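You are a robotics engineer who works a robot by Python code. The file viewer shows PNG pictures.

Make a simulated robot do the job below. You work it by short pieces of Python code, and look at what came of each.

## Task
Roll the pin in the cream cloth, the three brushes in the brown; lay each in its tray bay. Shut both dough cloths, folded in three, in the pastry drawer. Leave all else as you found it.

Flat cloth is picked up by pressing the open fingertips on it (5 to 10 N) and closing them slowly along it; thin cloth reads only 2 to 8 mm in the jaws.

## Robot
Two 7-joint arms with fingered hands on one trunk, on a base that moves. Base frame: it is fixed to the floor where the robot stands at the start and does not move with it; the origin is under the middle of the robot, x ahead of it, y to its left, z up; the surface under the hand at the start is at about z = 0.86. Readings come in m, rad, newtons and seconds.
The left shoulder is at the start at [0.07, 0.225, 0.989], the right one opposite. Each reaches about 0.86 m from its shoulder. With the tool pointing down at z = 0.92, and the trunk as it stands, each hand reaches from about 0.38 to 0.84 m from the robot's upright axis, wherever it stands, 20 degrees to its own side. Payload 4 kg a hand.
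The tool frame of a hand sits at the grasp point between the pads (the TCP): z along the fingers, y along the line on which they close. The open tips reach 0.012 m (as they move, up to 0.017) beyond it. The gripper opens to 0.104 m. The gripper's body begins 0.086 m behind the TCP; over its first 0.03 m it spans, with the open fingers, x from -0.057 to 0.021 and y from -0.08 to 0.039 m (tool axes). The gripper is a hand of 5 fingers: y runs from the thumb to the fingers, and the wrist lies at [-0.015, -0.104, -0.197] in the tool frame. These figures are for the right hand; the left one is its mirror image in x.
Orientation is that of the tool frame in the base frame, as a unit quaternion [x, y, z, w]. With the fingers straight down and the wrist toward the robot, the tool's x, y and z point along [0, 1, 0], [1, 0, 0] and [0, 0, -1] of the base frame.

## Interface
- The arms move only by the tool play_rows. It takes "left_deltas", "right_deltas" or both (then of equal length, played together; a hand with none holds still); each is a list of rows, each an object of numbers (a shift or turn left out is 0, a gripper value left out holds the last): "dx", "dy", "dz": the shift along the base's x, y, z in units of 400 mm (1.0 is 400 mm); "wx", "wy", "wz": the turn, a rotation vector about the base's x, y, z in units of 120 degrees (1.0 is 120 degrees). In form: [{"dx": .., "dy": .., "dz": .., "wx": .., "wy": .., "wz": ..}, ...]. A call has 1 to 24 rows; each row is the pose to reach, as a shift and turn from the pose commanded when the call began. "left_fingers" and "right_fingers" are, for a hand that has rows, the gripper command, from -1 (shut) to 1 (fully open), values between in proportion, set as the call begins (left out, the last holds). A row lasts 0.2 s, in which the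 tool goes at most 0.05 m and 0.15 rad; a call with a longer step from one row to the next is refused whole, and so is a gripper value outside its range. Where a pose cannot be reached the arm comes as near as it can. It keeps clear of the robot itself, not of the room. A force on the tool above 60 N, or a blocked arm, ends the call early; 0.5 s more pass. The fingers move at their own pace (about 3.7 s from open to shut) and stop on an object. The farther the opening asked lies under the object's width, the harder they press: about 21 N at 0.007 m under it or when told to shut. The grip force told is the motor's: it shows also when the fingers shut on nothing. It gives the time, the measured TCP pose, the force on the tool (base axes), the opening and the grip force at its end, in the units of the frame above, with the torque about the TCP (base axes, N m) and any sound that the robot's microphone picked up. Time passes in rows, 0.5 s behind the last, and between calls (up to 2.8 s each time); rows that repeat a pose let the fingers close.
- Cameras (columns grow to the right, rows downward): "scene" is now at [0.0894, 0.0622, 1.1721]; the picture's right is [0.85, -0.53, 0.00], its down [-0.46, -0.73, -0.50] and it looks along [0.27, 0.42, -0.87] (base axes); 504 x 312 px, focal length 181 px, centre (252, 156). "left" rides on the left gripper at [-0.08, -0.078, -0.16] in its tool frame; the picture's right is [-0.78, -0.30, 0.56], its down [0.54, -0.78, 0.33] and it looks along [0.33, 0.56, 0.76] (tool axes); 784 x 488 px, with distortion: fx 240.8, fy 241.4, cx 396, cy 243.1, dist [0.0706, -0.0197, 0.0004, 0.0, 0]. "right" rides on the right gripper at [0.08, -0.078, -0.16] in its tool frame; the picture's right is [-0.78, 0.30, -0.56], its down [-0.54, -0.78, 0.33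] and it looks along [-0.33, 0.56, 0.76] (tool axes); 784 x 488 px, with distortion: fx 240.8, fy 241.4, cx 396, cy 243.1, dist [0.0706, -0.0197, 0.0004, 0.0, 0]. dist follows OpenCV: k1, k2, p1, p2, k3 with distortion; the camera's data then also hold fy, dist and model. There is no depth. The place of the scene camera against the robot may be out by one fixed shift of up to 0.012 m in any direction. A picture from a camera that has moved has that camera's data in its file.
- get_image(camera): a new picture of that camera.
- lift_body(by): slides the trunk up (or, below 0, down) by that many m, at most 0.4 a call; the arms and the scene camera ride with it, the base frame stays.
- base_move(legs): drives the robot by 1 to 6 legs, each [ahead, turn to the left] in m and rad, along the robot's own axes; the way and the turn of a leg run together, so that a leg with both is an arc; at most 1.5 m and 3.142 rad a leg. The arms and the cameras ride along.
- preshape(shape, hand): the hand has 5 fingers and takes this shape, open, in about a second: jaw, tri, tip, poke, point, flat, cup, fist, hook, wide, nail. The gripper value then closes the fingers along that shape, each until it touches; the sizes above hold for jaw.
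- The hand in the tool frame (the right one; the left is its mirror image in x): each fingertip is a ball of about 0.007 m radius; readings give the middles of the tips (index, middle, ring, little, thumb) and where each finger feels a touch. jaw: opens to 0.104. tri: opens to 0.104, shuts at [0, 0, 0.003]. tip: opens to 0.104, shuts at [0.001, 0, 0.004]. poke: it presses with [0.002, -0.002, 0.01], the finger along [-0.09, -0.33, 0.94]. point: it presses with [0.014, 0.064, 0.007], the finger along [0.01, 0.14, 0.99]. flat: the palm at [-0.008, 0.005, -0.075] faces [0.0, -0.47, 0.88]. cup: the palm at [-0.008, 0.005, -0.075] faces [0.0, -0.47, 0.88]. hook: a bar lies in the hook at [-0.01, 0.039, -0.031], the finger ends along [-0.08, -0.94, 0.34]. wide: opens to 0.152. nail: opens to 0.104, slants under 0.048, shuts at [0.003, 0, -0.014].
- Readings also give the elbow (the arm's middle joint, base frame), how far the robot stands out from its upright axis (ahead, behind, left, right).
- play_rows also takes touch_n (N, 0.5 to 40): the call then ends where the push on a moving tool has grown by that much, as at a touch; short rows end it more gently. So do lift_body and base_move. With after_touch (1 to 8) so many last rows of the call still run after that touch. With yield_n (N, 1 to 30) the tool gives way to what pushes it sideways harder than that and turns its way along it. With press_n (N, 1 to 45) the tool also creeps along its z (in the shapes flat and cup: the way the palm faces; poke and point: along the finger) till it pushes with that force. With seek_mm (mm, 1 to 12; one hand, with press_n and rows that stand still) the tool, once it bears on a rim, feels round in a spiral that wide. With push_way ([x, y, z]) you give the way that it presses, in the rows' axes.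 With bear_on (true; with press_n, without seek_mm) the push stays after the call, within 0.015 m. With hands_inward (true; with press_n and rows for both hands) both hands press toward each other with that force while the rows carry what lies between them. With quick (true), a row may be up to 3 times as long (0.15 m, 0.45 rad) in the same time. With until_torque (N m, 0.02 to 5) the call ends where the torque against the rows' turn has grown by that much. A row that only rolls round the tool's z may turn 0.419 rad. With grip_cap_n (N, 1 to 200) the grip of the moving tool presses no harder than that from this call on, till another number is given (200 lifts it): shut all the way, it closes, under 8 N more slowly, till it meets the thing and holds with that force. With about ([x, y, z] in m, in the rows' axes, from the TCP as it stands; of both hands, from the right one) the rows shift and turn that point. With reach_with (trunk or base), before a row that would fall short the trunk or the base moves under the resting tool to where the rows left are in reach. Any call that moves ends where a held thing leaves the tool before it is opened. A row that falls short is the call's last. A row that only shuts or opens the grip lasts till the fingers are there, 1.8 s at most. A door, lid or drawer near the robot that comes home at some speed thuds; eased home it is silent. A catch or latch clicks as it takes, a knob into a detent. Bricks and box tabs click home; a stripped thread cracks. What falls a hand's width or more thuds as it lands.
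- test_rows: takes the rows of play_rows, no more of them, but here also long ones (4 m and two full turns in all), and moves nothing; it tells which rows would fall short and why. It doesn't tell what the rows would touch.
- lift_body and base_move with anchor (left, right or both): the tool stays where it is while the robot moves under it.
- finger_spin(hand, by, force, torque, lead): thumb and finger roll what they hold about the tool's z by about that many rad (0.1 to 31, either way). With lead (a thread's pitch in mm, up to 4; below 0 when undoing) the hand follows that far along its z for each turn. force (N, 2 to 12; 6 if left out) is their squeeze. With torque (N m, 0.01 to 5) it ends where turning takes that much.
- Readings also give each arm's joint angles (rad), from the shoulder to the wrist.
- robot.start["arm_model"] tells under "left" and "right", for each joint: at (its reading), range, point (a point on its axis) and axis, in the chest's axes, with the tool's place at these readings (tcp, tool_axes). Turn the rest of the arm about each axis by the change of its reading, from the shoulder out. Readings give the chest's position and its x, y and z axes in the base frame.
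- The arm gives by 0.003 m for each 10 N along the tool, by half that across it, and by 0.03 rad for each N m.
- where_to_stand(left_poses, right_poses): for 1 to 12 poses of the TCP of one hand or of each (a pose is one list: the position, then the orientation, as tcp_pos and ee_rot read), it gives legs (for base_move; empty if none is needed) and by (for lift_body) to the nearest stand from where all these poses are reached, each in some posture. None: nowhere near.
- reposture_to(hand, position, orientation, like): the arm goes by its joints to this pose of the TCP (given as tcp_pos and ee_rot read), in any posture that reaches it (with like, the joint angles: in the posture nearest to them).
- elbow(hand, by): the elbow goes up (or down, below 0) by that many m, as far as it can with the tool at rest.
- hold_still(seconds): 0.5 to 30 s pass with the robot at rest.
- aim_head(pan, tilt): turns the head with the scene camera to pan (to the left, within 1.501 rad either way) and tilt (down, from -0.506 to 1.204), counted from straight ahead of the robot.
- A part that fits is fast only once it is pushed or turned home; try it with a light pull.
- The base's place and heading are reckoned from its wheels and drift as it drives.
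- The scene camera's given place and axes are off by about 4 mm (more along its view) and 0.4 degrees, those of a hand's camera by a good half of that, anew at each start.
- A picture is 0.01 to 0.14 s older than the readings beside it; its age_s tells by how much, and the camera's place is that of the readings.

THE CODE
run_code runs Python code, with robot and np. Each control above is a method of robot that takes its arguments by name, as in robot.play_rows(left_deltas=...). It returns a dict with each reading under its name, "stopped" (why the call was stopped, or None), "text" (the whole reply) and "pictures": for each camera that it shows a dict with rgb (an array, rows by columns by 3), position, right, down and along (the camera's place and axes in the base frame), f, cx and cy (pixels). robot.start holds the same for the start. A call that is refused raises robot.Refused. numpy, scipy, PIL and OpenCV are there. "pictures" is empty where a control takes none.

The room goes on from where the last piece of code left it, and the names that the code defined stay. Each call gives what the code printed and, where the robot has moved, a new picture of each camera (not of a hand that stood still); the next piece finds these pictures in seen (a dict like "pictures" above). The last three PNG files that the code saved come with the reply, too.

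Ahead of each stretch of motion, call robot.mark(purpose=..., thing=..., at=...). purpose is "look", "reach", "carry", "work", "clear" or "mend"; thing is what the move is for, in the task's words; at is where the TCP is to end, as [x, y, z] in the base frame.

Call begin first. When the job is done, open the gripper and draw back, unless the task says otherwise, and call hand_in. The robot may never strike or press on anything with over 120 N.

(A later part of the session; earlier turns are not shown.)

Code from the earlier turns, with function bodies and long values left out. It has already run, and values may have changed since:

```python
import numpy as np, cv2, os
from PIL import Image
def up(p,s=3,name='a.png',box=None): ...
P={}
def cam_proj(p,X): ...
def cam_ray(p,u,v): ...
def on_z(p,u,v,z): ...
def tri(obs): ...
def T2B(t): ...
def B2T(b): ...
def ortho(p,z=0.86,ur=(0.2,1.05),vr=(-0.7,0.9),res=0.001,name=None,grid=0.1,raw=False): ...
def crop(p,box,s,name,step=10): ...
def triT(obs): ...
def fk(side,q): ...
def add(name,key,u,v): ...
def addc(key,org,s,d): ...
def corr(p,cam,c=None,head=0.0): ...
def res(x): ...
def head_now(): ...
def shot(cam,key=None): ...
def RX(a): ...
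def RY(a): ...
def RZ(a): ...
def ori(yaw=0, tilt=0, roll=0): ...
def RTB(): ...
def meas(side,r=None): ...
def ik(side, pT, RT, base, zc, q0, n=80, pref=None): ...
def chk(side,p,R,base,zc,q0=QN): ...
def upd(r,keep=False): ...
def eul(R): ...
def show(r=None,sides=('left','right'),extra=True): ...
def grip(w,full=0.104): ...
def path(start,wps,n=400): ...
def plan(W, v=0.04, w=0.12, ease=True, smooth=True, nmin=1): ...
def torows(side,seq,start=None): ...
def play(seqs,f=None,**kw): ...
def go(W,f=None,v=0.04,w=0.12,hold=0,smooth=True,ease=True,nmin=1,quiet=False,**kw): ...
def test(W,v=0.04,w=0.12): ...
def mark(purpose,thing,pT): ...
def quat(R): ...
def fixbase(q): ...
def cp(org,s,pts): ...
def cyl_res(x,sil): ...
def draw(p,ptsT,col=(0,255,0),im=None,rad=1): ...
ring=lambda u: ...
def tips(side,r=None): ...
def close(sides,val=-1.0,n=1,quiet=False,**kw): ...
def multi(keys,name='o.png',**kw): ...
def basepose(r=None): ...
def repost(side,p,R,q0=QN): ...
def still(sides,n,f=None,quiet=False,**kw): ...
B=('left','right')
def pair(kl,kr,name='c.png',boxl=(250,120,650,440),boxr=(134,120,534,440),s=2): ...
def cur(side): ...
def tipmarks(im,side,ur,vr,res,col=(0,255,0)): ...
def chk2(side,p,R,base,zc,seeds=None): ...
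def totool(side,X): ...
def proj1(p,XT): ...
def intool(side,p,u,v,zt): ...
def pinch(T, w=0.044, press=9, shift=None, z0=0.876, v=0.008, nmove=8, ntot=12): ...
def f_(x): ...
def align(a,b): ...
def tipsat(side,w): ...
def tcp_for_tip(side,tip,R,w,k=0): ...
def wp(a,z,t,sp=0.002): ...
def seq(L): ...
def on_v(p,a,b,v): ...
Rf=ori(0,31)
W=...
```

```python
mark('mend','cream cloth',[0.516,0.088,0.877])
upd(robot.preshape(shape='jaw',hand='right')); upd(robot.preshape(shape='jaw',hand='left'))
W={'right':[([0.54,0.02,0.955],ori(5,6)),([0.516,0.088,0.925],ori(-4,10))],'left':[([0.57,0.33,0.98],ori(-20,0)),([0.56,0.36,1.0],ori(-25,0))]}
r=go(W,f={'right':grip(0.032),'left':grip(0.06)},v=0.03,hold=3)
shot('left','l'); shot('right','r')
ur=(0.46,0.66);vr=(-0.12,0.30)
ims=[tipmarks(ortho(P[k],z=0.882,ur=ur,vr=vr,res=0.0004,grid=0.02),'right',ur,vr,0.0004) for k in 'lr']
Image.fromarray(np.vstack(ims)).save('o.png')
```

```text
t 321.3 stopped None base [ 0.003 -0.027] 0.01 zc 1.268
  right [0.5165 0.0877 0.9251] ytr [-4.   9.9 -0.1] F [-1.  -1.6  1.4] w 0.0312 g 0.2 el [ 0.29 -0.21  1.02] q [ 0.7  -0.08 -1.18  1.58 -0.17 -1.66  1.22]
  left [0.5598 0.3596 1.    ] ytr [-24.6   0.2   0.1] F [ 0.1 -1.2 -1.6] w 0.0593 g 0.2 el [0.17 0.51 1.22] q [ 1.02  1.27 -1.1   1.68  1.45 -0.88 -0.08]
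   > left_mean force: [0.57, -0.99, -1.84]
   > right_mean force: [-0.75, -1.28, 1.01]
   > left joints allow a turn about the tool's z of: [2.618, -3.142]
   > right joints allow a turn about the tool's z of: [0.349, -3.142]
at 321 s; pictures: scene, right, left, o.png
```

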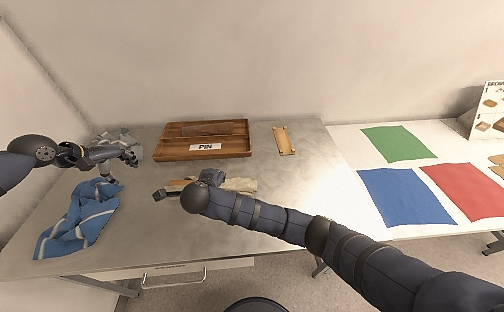

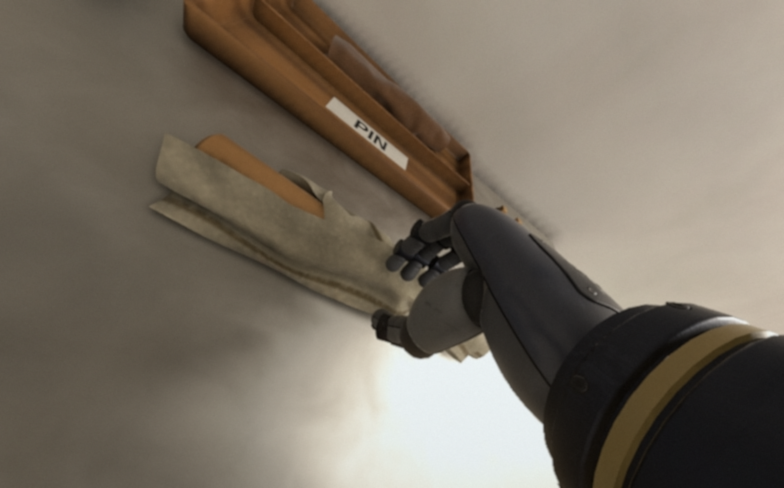

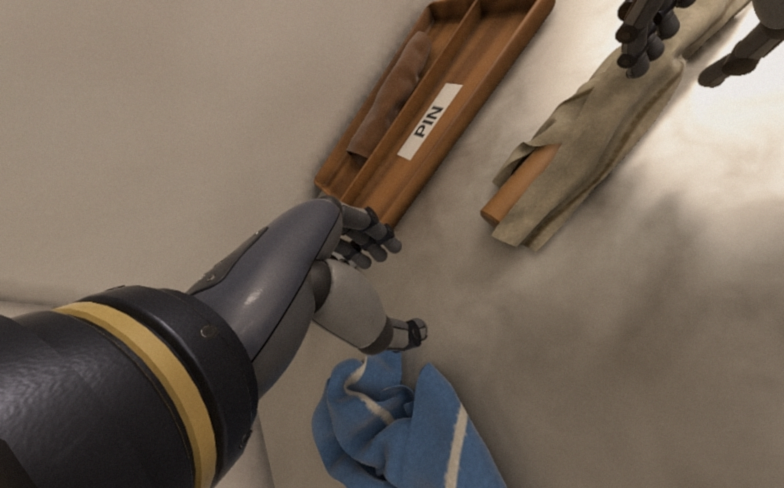

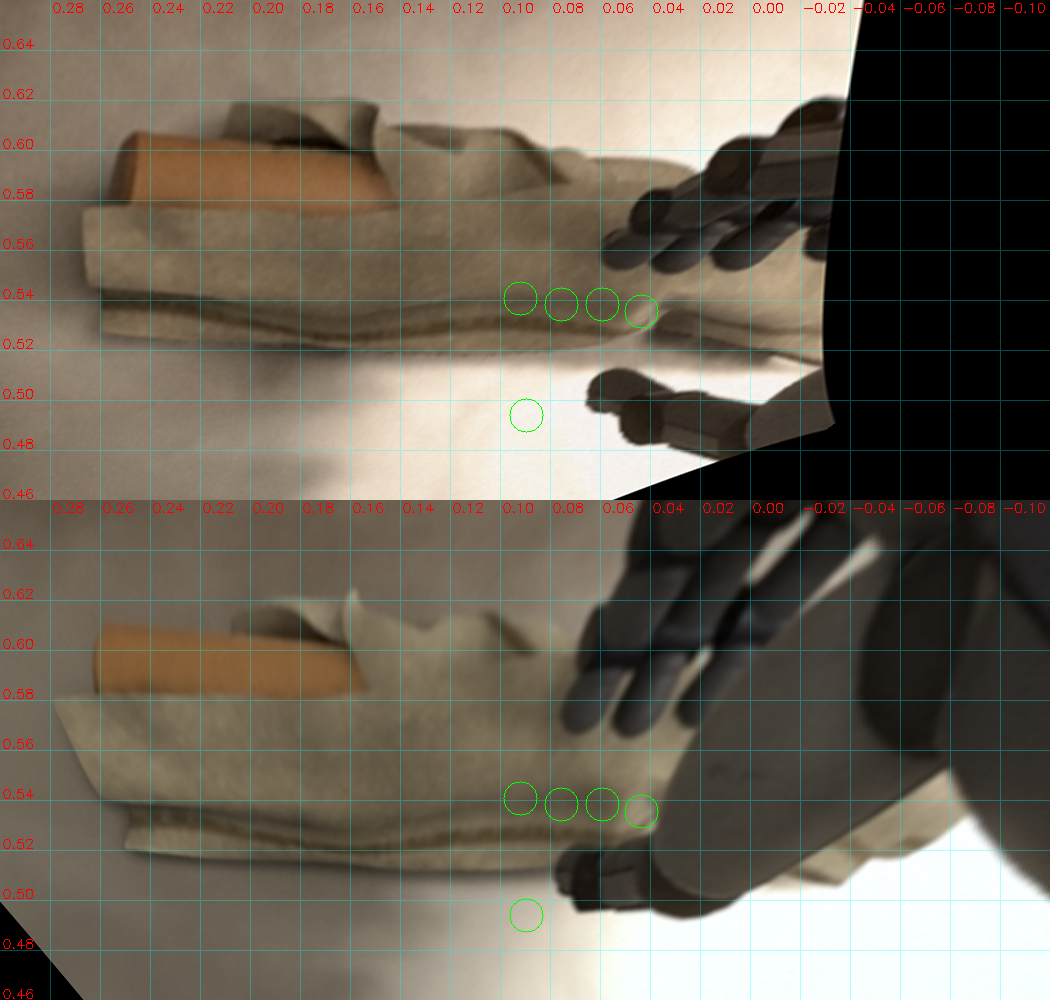

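```python
r=go({'right':[([0.517,0.112,0.905],ori(-4,10)),([0.517,0.115,0.8755],ori(-4,8))]},v=0.012,quiet=True)
r=close(('right',))
mark('mend','cream cloth',[0.43,0.11,0.93])
r=go({'right':[([0.505,0.115,0.89],ori(-4,8)),([0.44,0.11,0.925],ori(-4,0))]},v=0.015)
shot('left','l'); shot('right','r'); pair('l','r',boxl=(400,0,784,350),boxr=(60,60,534,410),s=2)
```

```text
t 324.9 stopped None base [ 0.003 -0.027] 0.01 zc 1.2685
  right [0.5167 0.1151 0.8749] ytr [-4.   8.   0.1] F [-1.6  0.1  0.7] w 0.0 g 12.3 el [ 0.32 -0.19  1.05] q [ 0.81 -0.1  -1.39  1.39 -0.   -1.55  1.44]
   > left_mean force: [1.06, 0.79, 0.8]
   > right_mean force: [-1.75, -0.5, 1.05]
   > right joints allow a turn about the tool's z of: [0.349, -2.618]
t 327.1 stopped None base [ 0.003 -0.027] 0.01 zc 1.2691
  right [0.4401 0.1099 0.925 ] ytr [-4.1  0.2 -0. ] F [ 1.1 -0.7  0.8] w 0.0 g 3.1 el [ 0.36 -0.21  1.1 ] q [ 1.02 -0.06 -1.54  1.67  0.38 -1.78  1.66]
   > right joints allow a turn about the tool's z of: [0.873, -3.316]
at 327 s; pictures: scene, right, c.png
```

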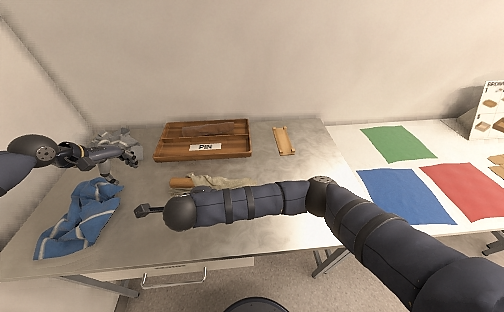

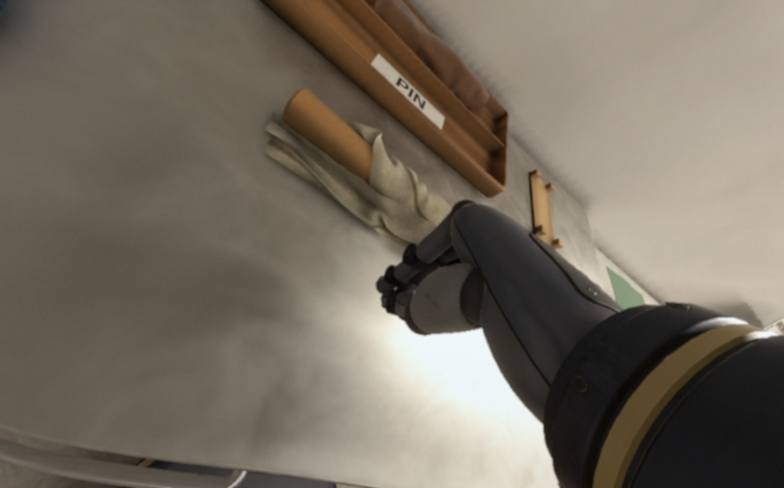

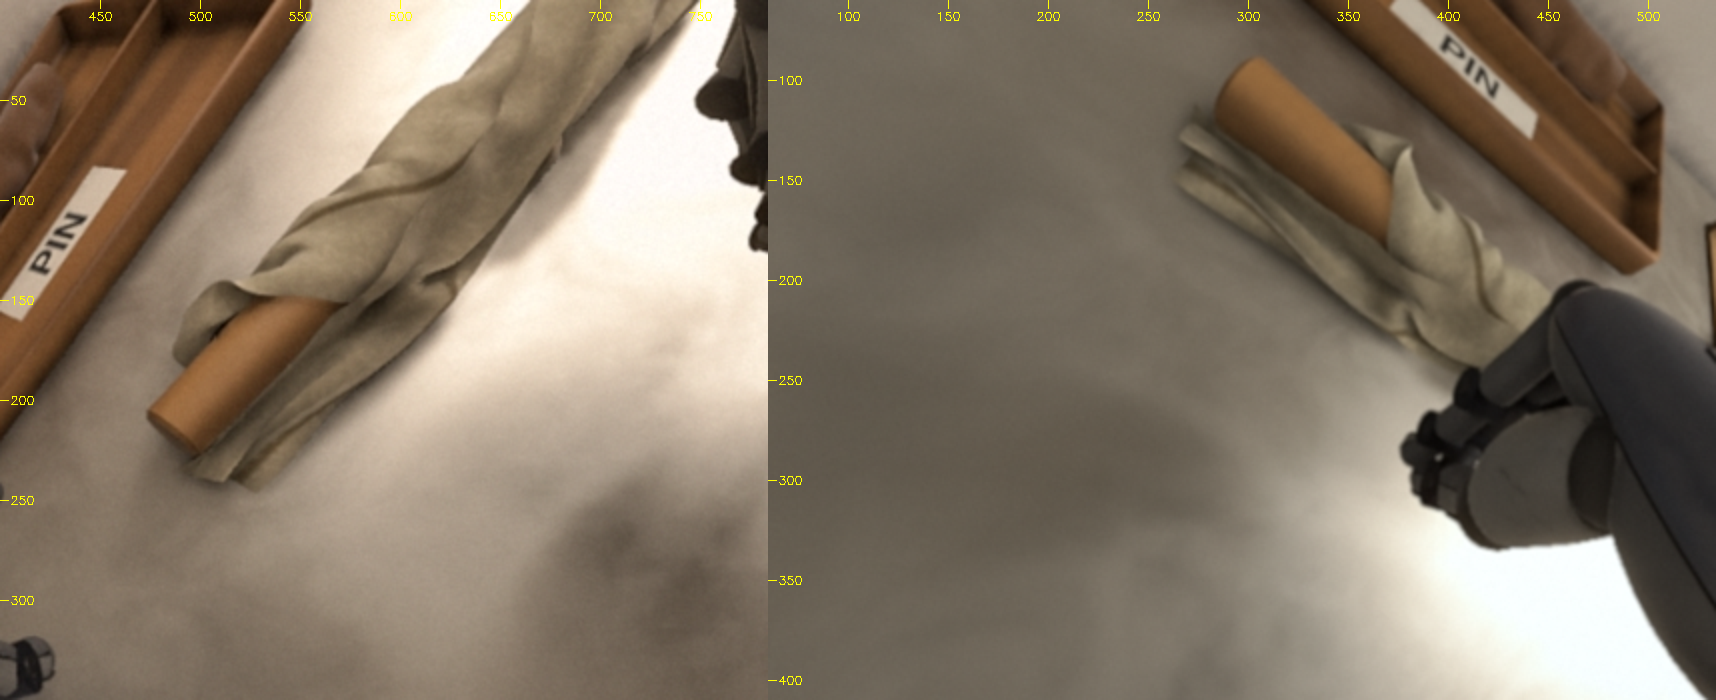

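```python
shot('scene','s')
crop(P['l'],(460,100,660,260),7,'a.png',20)
crop(P['r'],(250,75,460,255),6.5,'b.png',20)
multi(['l','r'],z=0.872,ur=(0.48,0.66),vr=(-0.10,0.30),res=0.0003,grid=0.02)
```

```text
at 329 s; pictures: a.png, b.png, o.png
```

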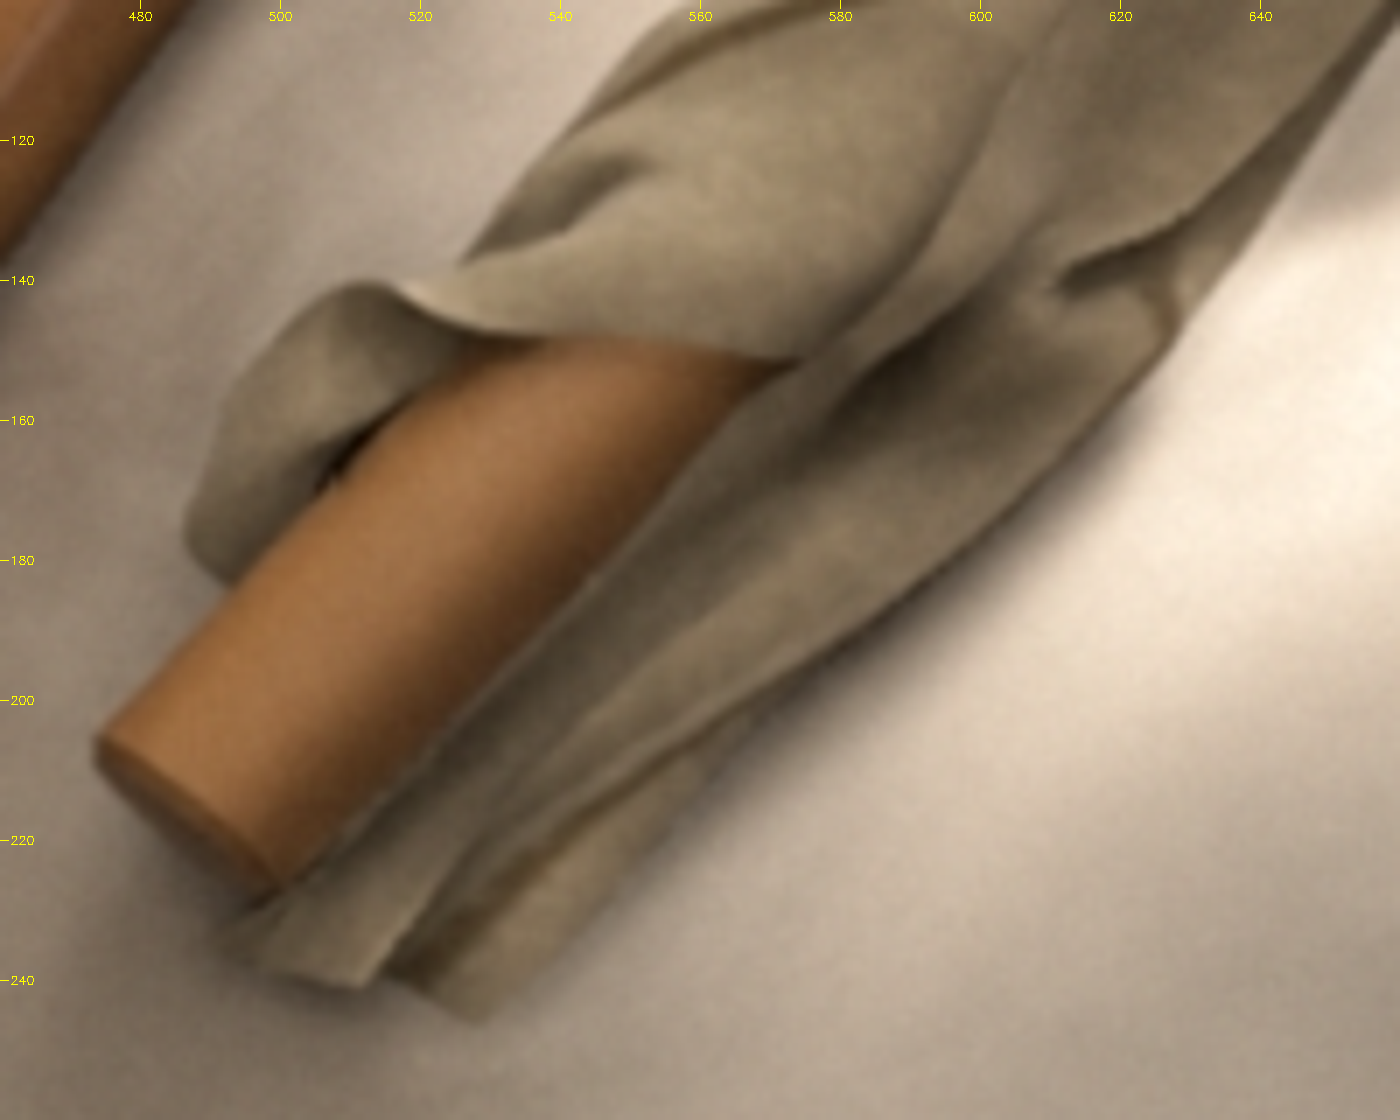

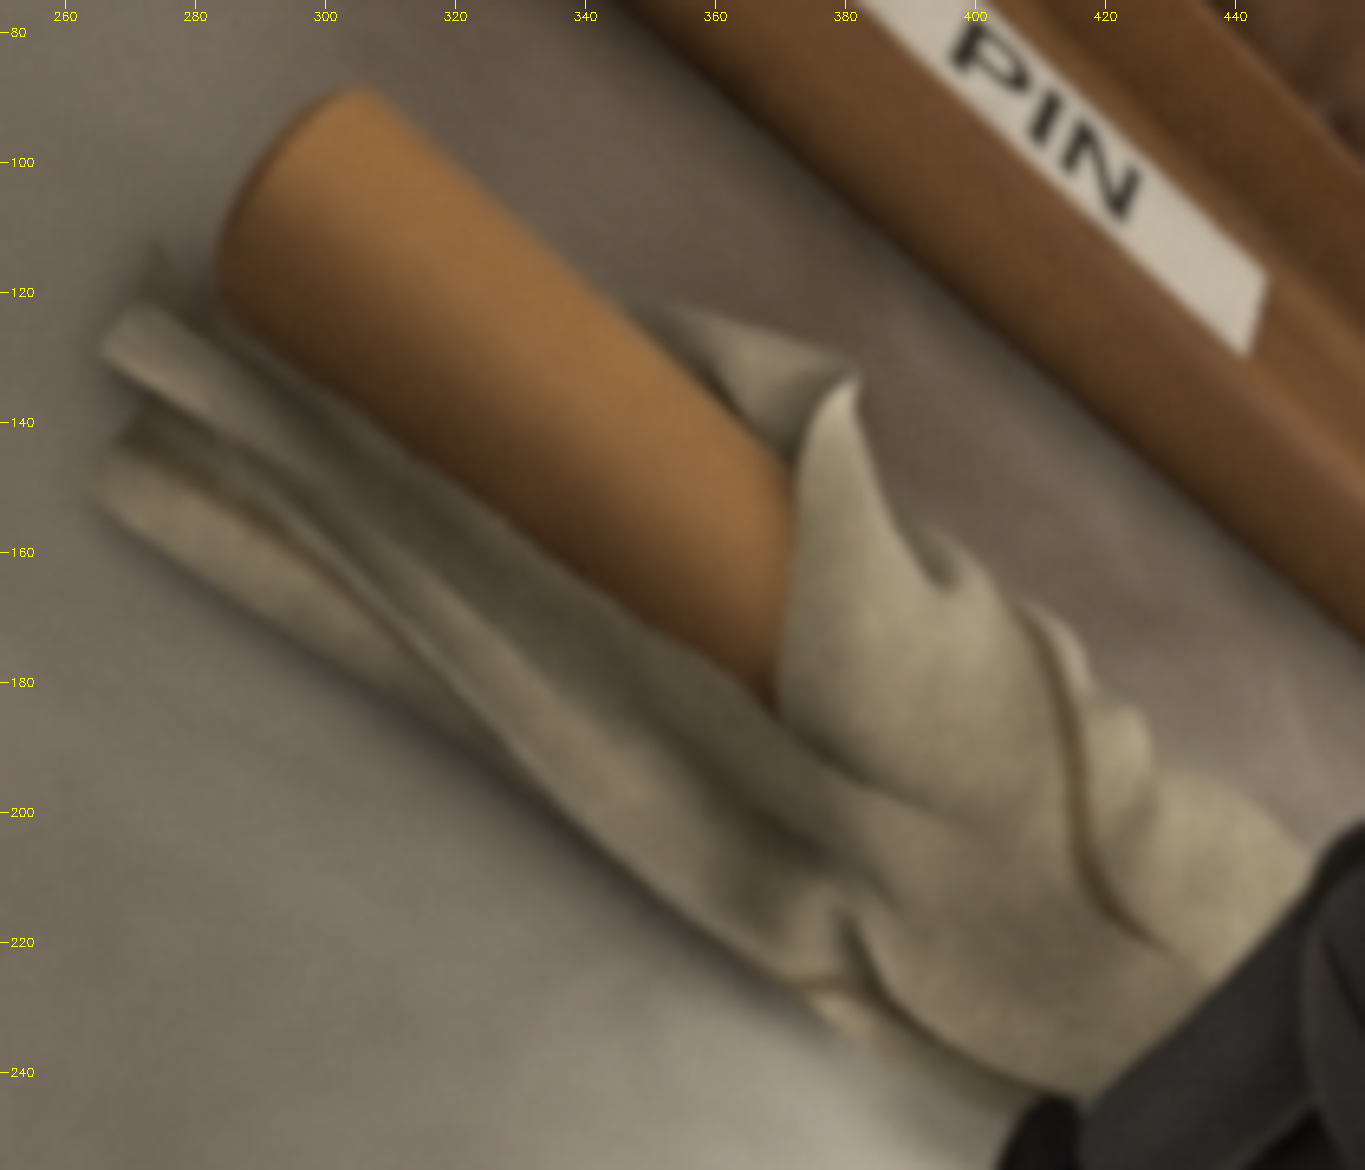

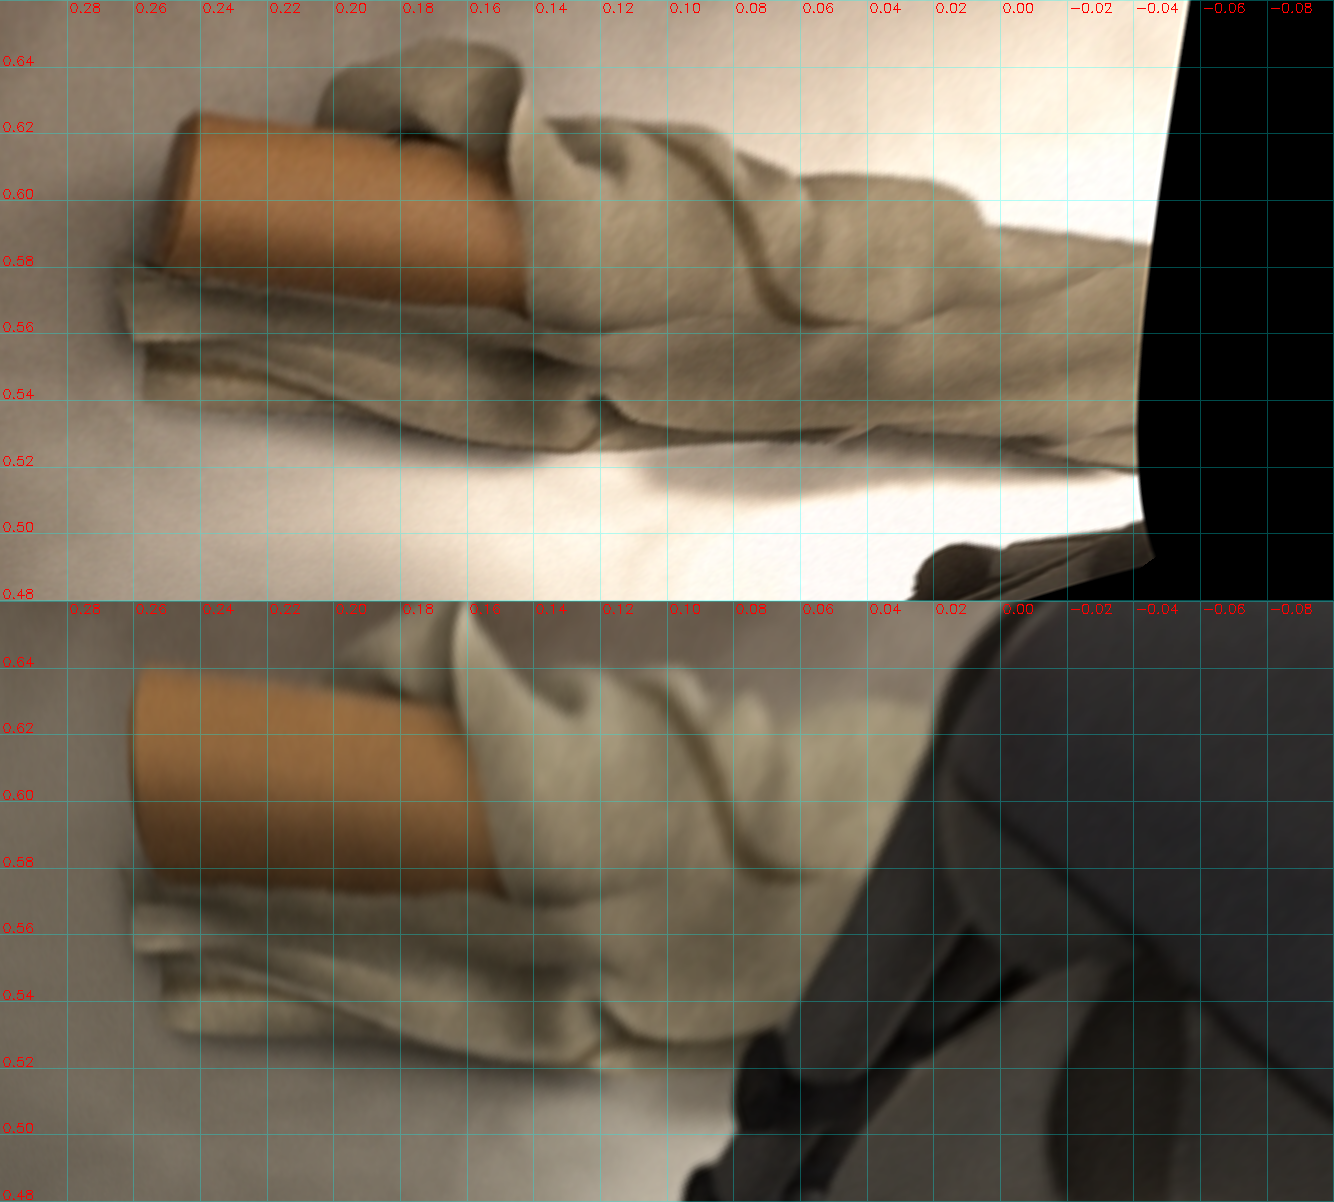

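```python
print(triT([(P['l'],491,235),(P['r'],274,111)]),triT([(P['l'],511,241),(P['r'],265,128)]),triT([(P['l'],529,246),(P['r'],264,150)]),triT([(P['l'],512,140),(P['r'],381,132)]))
def pin_from(p,pts):
    # plane through the camera and a silhouette line
    c=B2T(np.array(p['position'])); d=[B2T(on_z(p,a,b,0.86))-c for a,b in pts]; n=np.cross(*d); n/=np.linalg.norm(n); return c,n
for v in (0.25,0.18):
    A=[];b=[]
    for p,pts,sg in [(P['l'],[(474,206),(525,151)],1),(P['r'],[(308,90),(370,146)],1)]:
        c,n=pin_from(p,pts); n=n*np.sign(n[0]); A.append([n[0],n[2]]); b.append(n@c-n[1]*v-0.0207*sg)
    print(v,np.linalg.solve(A,b).round(4),[round((bb-a[1]*0.884)/a[0],4) for a,bb in zip(A,b)])
ortho(P['s'],z=0.882,ur=(0.46,0.70),vr=(-0.14,0.32),res=0.0004,grid=0.05,name='o.png');
```

```text
(array([0.5824, 0.2649, 0.8714]), array([0., 0.])) (array([0.5583, 0.2607, 0.8708]), array([0.8, 1. ])) (array([0.5437, 0.2534, 0.8586]), array([0.2, 0.2])) (array([0.6144, 0.1666, 0.9088]), array([0.9, 0.9]))
0.25 [0.5972 0.8794] [np.float64(0.5943), np.float64(0.5915)]
0.18 [0.5885 0.8785] [np.float64(0.5851), np.float64(0.5818)]
at 329 s; pictures: o.png
```

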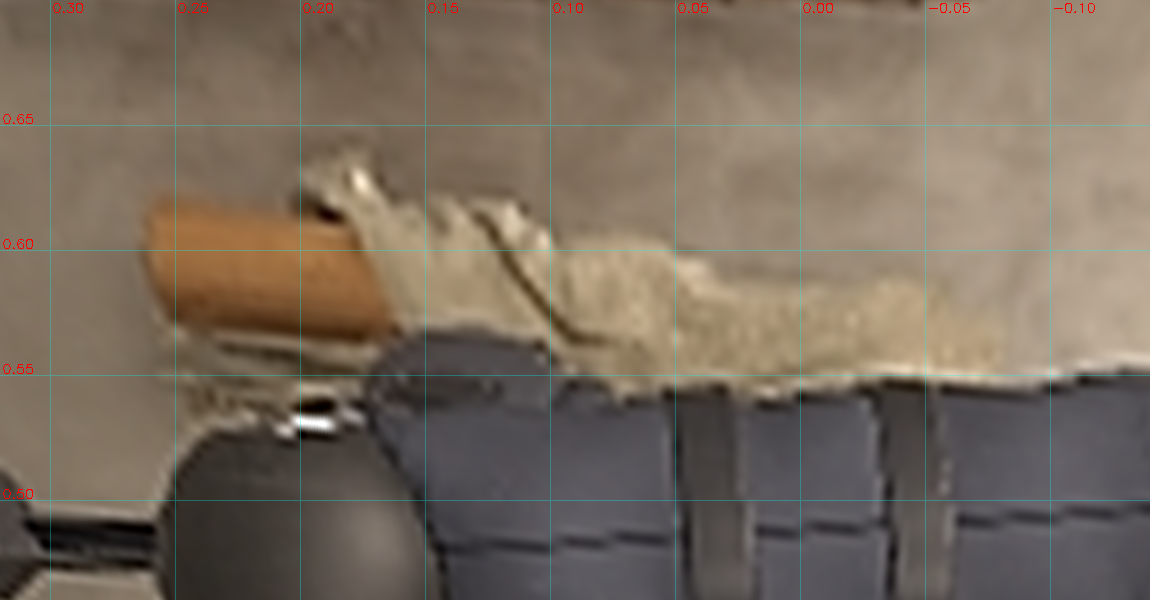

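```python
mark('mend','cream cloth',[0.549,-0.064,0.876])
W={'right':[([0.50,0.0,0.95],ori(-5,0)),([0.549,-0.064,0.935],ori(-7,0))],'left':[([0.58,0.30,0.975],ori(-15,0)),([0.593,0.224,0.935],ori(-7,0))]}
r=go(W,f={'right':grip(0.08),'left':grip(0.056)},v=0.025,hold=4)
shot('left','l'); shot('right','r')
ur=(0.48,0.66);vr=(-0.14,0.30)
ims=[tipmarks(tipmarks(ortho(P[k],z=0.882,ur=ur,vr=vr,res=0.0004,grid=0.02),'right',ur,vr,0.0004),'left',ur,vr,0.0004) for k in 'lr']
Image.fromarray(np.vstack(ims)).save('o.png')
```

```text
t 332.4 stopped None base [ 0.003 -0.027] 0.01 zc 1.2678
  right [ 0.5494 -0.0646  0.935 ] ytr [-6.7 -0.1  0.1] F [0.8 0.4 0.2] w 0.0792 g 0.1 el [ 0.35 -0.36  1.12] q [ 1.08  0.42 -1.4   1.79  0.48 -1.54  1.44]
  left [0.5925 0.2235 0.9349] ytr [-7.5 -0.3 -0.1] F [ 1.8 -1.3 -0.5] w 0.0554 g 0.1 el [0.26 0.45 1.16] q [ 0.99  0.92 -1.2   1.75  0.79 -1.02  0.77]
   > left_mean force: [1.61, -0.66, -0.36]
   > right_mean force: [0.77, 0.56, 0.2]
   > left joints allow a turn about the tool's z of: [2.967, -2.618]
   > right joints allow a turn about the tool's z of: [1.92, -3.84]
at 332 s; pictures: scene, right, left, o.png
```

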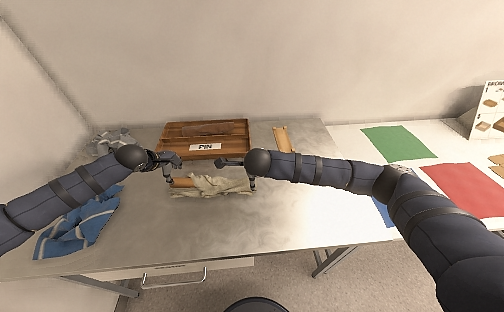

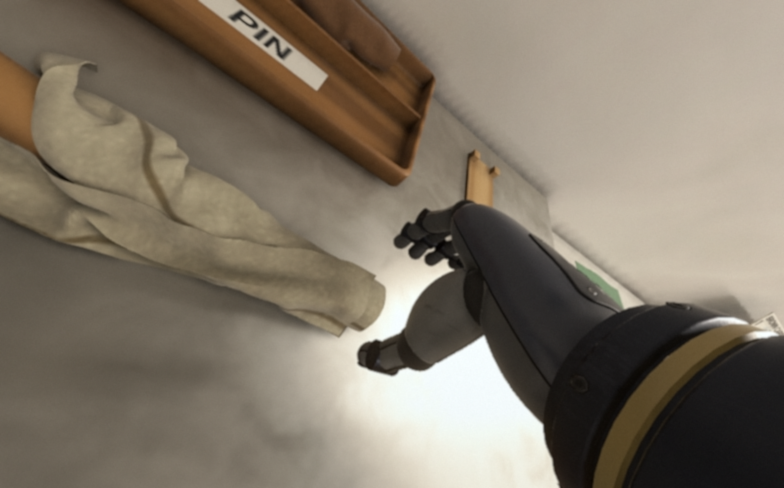

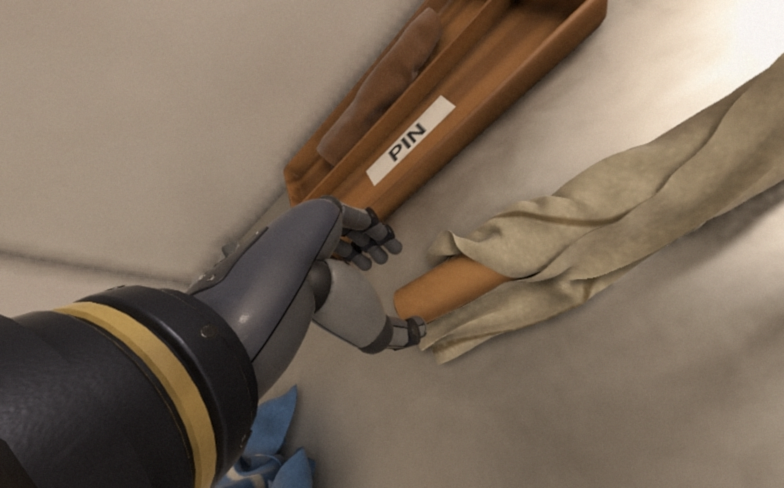

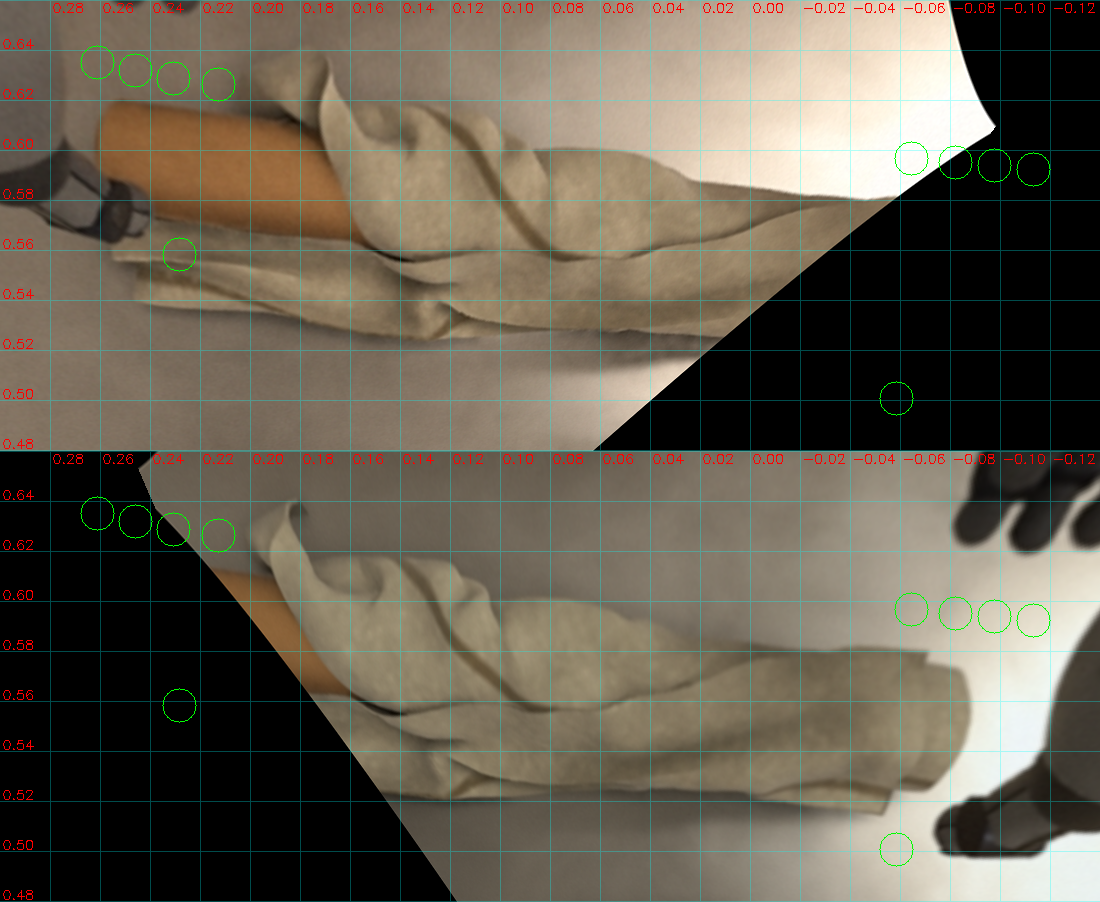

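```python
W={'right':[([0.549,-0.058,0.876],ori(-7,0))],'left':[([0.593,0.225,0.883],ori(-7,0))]}
r=go(W,v=0.015,quiet=True)
r=close(B,n=3)
mark('mend','cream cloth',[0.52,-0.34,0.90])
W={'right':[([0.546,-0.08,0.886],ori(-7,0)),([0.54,-0.13,0.89],ori(-7,0))],'left':[([0.593,0.225,0.893],ori(-7,0)),([0.594,0.232,0.895],ori(-7,0))]}
r=go(W,v=0.012)
shot('left','l'); shot('right','r'); pair('l','r',boxl=(300,0,784,400),boxr=(0,0,484,400),s=1.8)
```

```text
t 338.0 stopped None base [ 0.003 -0.027] 0.01 zc 1.268
  left [0.5933 0.2262 0.8826] ytr [-7.   0.1  0.5] F [ 0.8  1.5 -1.8] w 0.0312 g 21.1 el [0.25 0.44 1.13] q [ 0.9   0.88 -1.23  1.67  0.68 -0.92  0.8 ]
  right [ 0.5482 -0.0581  0.8766] ytr [-7.3 -0.2  0. ] F [-1.6 -3.2  0.7] w 0.0 g 21.1 el [ 0.34 -0.35  1.1 ] q [ 1.    0.38 -1.47  1.69  0.39 -1.44  1.49]
   > left_mean force: [0.46, -0.05, -1.74]
   > left_touch: [[-0.0041, 0.0188, 0.003], [0.0117, 0.0194, 0.0035], [0.0247, 0.0202, -0.0001], -, [-0.0001, -0.0219, 0.0034]]
   > right_mean force: [0.33, -0.59, 1.47]
   > left joints allow a turn about the tool's z of: [2.269, -2.967]
   > right joints allow a turn about the tool's z of: [2.094, -3.142]
t 340.1 stopped None base [ 0.003 -0.027] 0.01 zc 1.2682
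  right [ 0.5407 -0.1292  0.8896] ytr [-6.7 -0.  -0.3] F [0.5 0.8 1.8] w 0.0 g 20.8 el [ 0.32 -0.42  1.12] q [ 1.    0.6  -1.44  1.85  0.43 -1.4   1.44]
  left [0.5939 0.2314 0.8954] ytr [-7.   0.2 -0. ] F [ 1.8 -1.2 -1.3] w 0.0312 g 20.6 el [0.25 0.45 1.14] q [ 0.93  0.91 -1.24  1.68  0.72 -0.93  0.79]
   > left_touch: [[-0.0061, 0.0195, 0.0038], [0.0106, 0.0189, 0.0028], [0.0251, 0.0186, -0.0001], -, [-0.0007, -0.0217, 0.0028]]
   > left joints allow a turn about the tool's z of: [2.269, -2.967]
   > right joints allow a turn about the tool's z of: [1.92, -3.84]
at 340 s; pictures: scene, right, left, c.png
```

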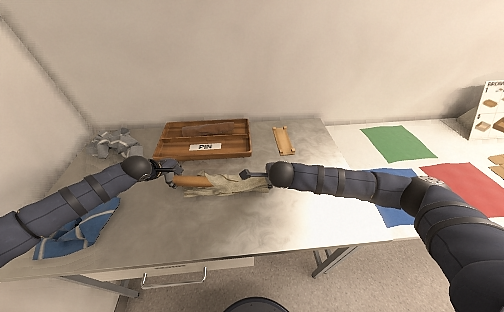

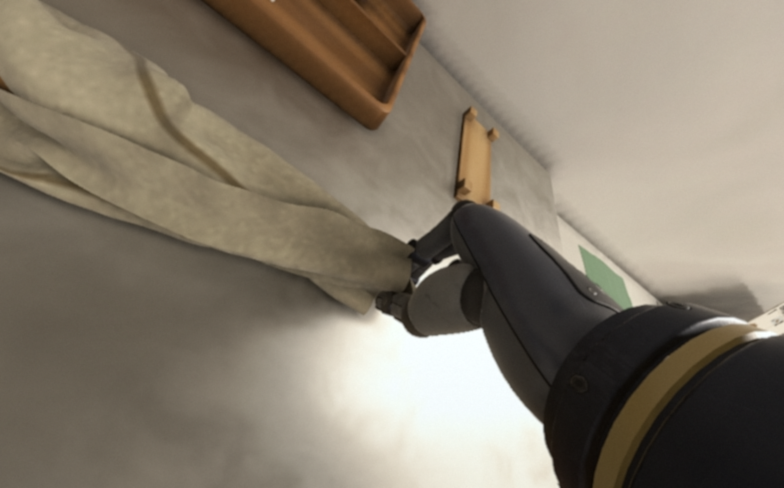

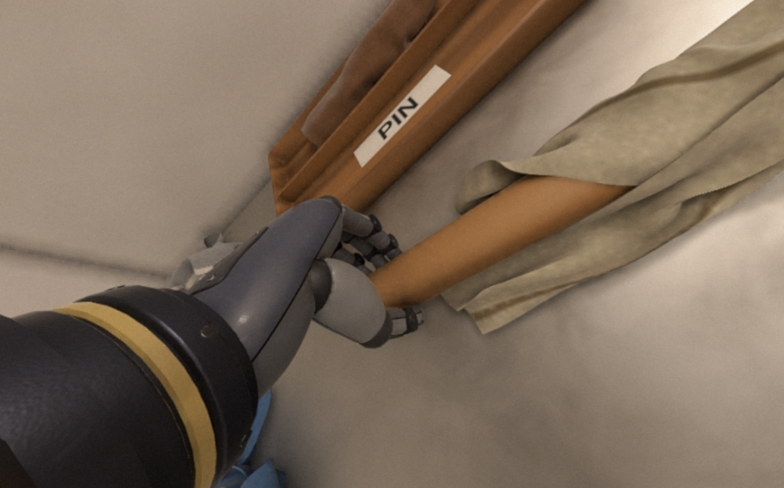

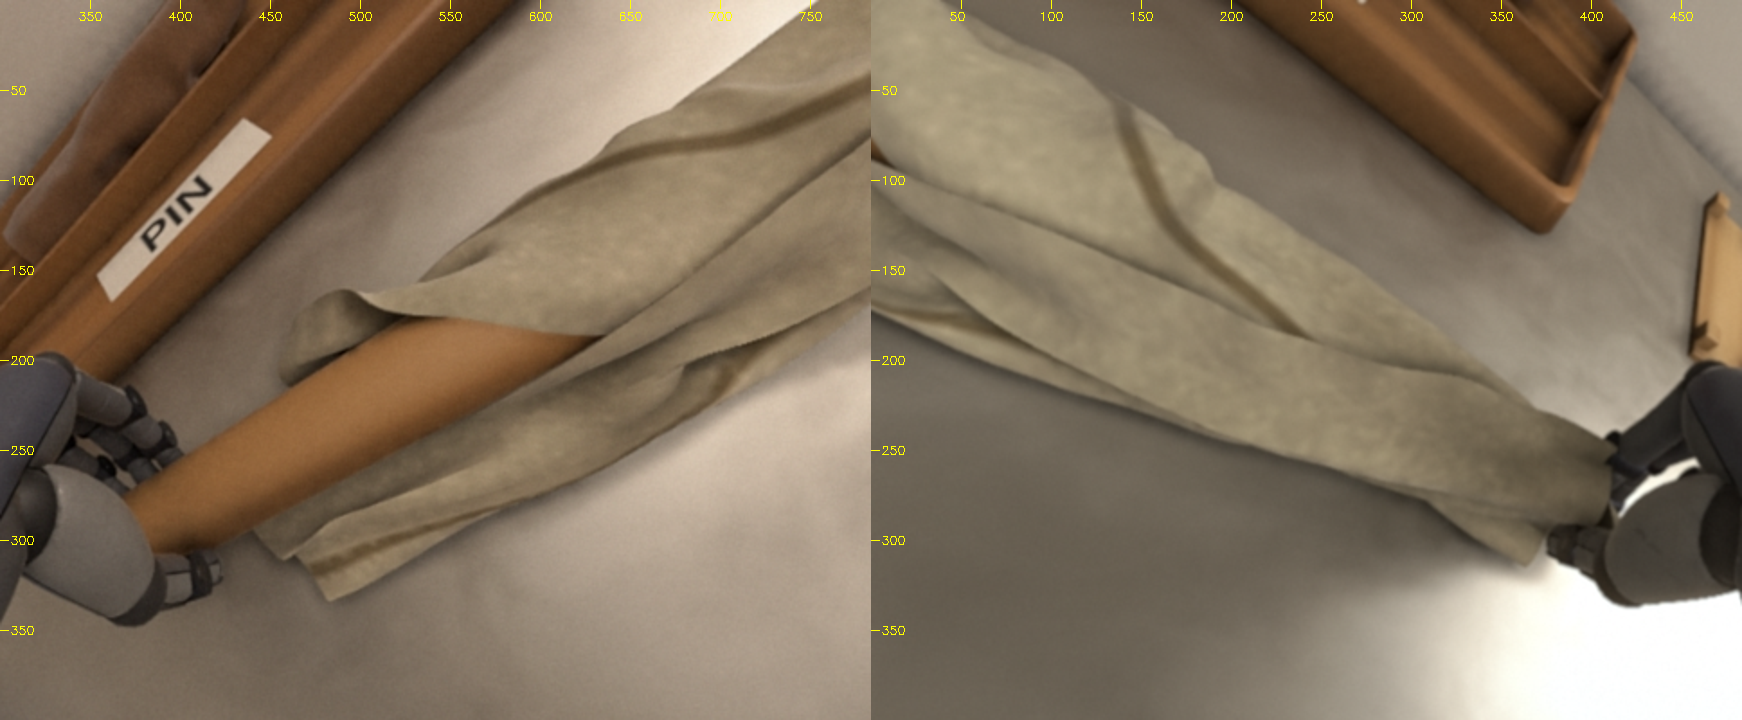

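```python
W={'right':[([0.535,-0.25,0.895],ori(-3,0)),([0.54,-0.335,0.90],ori(5,0))],'left':[([0.596,0.255,0.897],ori(-7,0)),([0.598,0.275,0.897],ori(-7,0))]}
test(W)
r=go(W,v=0.025)
shot('left','l'); shot('right','r'); shot('scene','s')
ortho(P['s'],z=0.872,ur=(0.40,0.74),vr=(-0.42,0.36),res=0.0006,grid=0.05,name='o.png');
```

```text
TEST 7 every row is in reach
left fingertips at the last pose, as now bent (base frame): [[0.501, 0.452, 0.893], [0.498, 0.469, 0.893], [0.494, 0.486, 0.897], [0.486, 0.5, 0.909], [0.451, 0.447, 0.894]]
right fingertips at the last pose, as now bent (base frame): [[0.621, -0.135, 0.895], [0.623, -0.148, 0.895], [0.631, -0.168, 0.899], [0.638, -0.181, 0.912], [0.61, -0.144, 0.897]]
t 343.4 stopped None base [ 0.003 -0.027] 0.01 zc 1.2683
  right [ 0.5399 -0.3357  0.9004] ytr [4.7 0.1 0.1] F [0.2 1.1 0.4] w 0.0 g 20.8 el [ 0.21 -0.55  1.2 ] q [ 1.03  1.17 -1.46  1.87  0.71 -0.81  0.95]
  left [0.5984 0.2744 0.8972] ytr [-7.   0.2 -0. ] F [ 1.3 -2.  -2.2] w 0.03 g 21.2 el [0.24 0.46 1.15] q [ 0.93  0.97 -1.22  1.64  0.82 -0.85  0.68]
   > left_touch: [[-0.0064, 0.0193, 0.0041], [0.0104, 0.0197, 0.003], [0.0244, 0.0188, 0.0008], -, [-0.0015, -0.0218, 0.003]]
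   > left joints allow a turn about the tool's z of: [2.094, -2.793]
   > right joints allow a turn about the tool's z of: [2.443, -3.316]
at 344 s; pictures: scene, right, left, o.png
```

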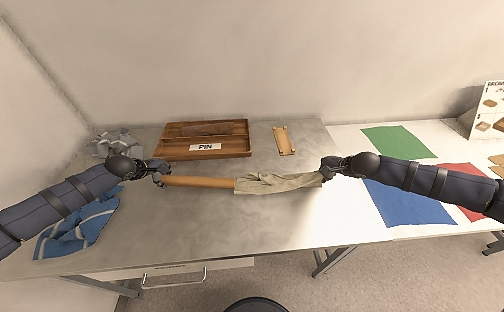

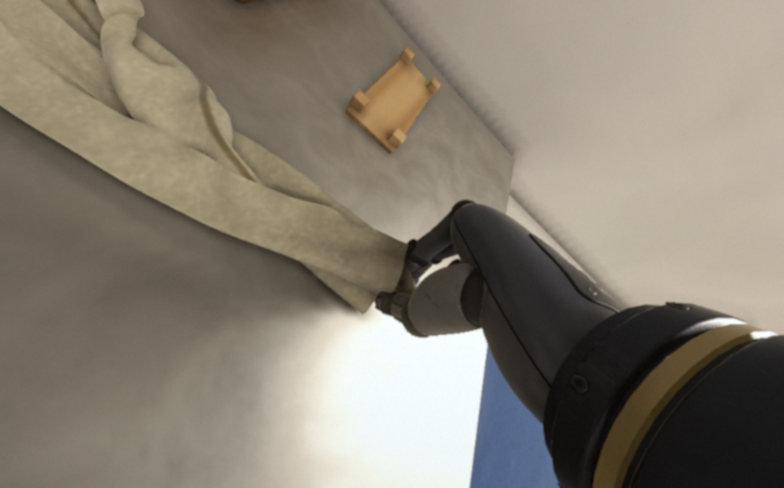

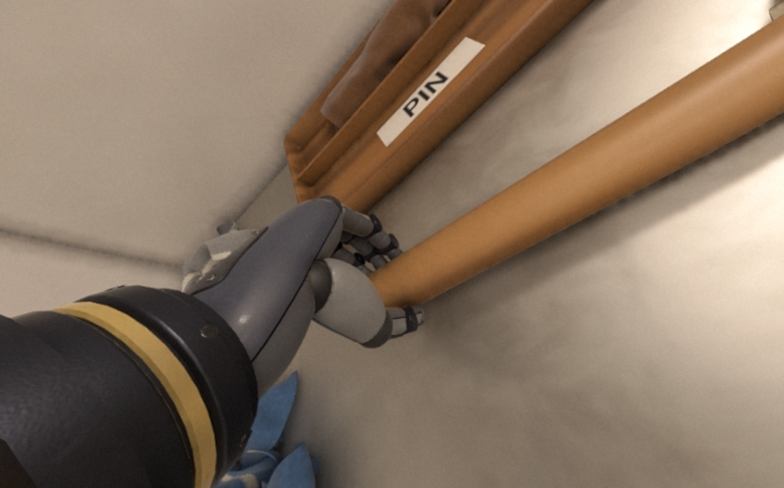

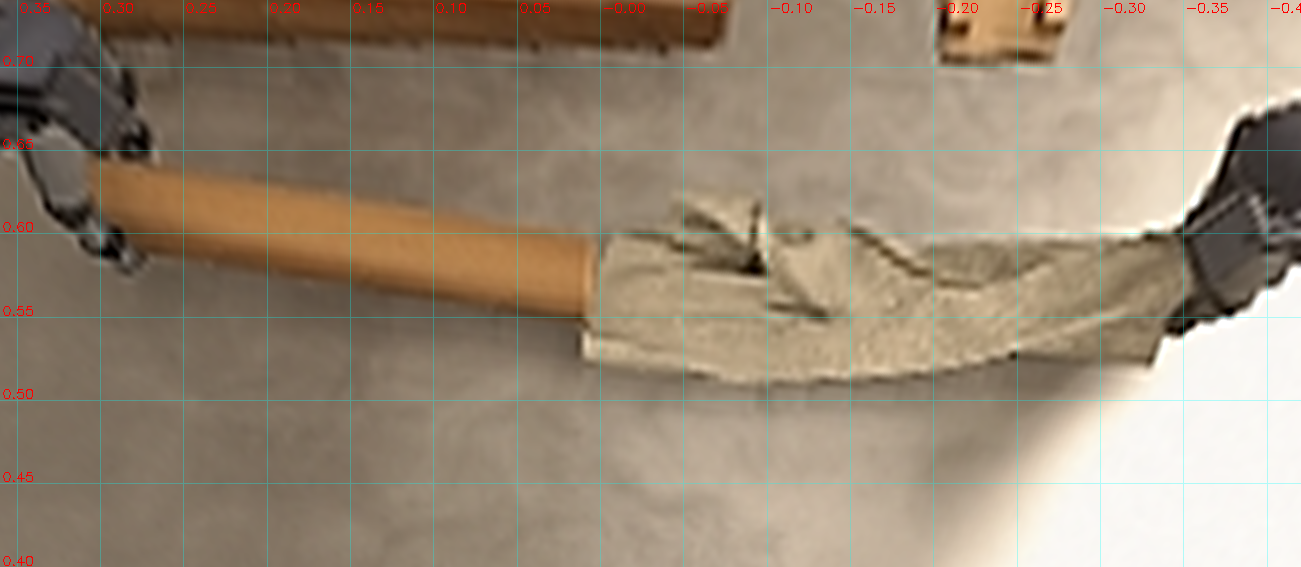

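```python
mark('mend','pin',[0.435,0.19,0.883])
W={'left':[([0.585,0.285,0.905],ori(-6,0,-3)),([0.50,0.245,0.905],ori(-2,0,-3)),([0.44,0.20,0.898],ori(0.5,0,-2)),([0.435,0.19,0.8825],ori(0.5,0,0))]}
print((ori(0,0,-3)@np.array([-0.2,0,0])).round(3))
test(W)
```

```text
[ 0.   -0.2   0.01]
TEST 7 every row is in reach
left fingertips at the last pose, as now bent (base frame): [[0.373, 0.323, 0.878], [0.369, 0.339, 0.878], [0.362, 0.355, 0.882], [0.353, 0.366, 0.894], [0.325, 0.311, 0.88]]
at 344 s; pictures: scene
```

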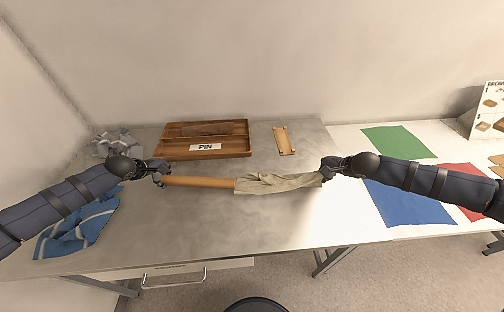

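```python
r=go(W,v=0.025,hold=1)
shot('scene','s'); shot('left','l')
ortho(P['s'],z=0.881,ur=(0.34,0.66),vr=(-0.2,0.30),res=0.0005,grid=0.05,name='o.png');
```

```text
t 346.3 stopped None base [ 0.003 -0.027] 0.01 zc 1.2687
  left [0.4341 0.1899 0.8826] ytr [ 0.6 -0.3 -0.4] F [ 0.6 -0.4 -3.2] w 0.0296 g 20.9 el [0.19 0.48 1.13] q [ 0.66  1.04 -1.25  2.23  0.31 -1.23  1.3 ]
   > left_touch: [[-0.006, 0.0186, 0.0031], [0.0118, 0.0202, 0.0031], [0.0251, 0.0197, 0.0004], -, [0.0007, -0.0212, 0.003]]
   > left joints allow a turn about the tool's z of: [4.189, -1.745]
at 346 s; pictures: scene, left, o.png
```

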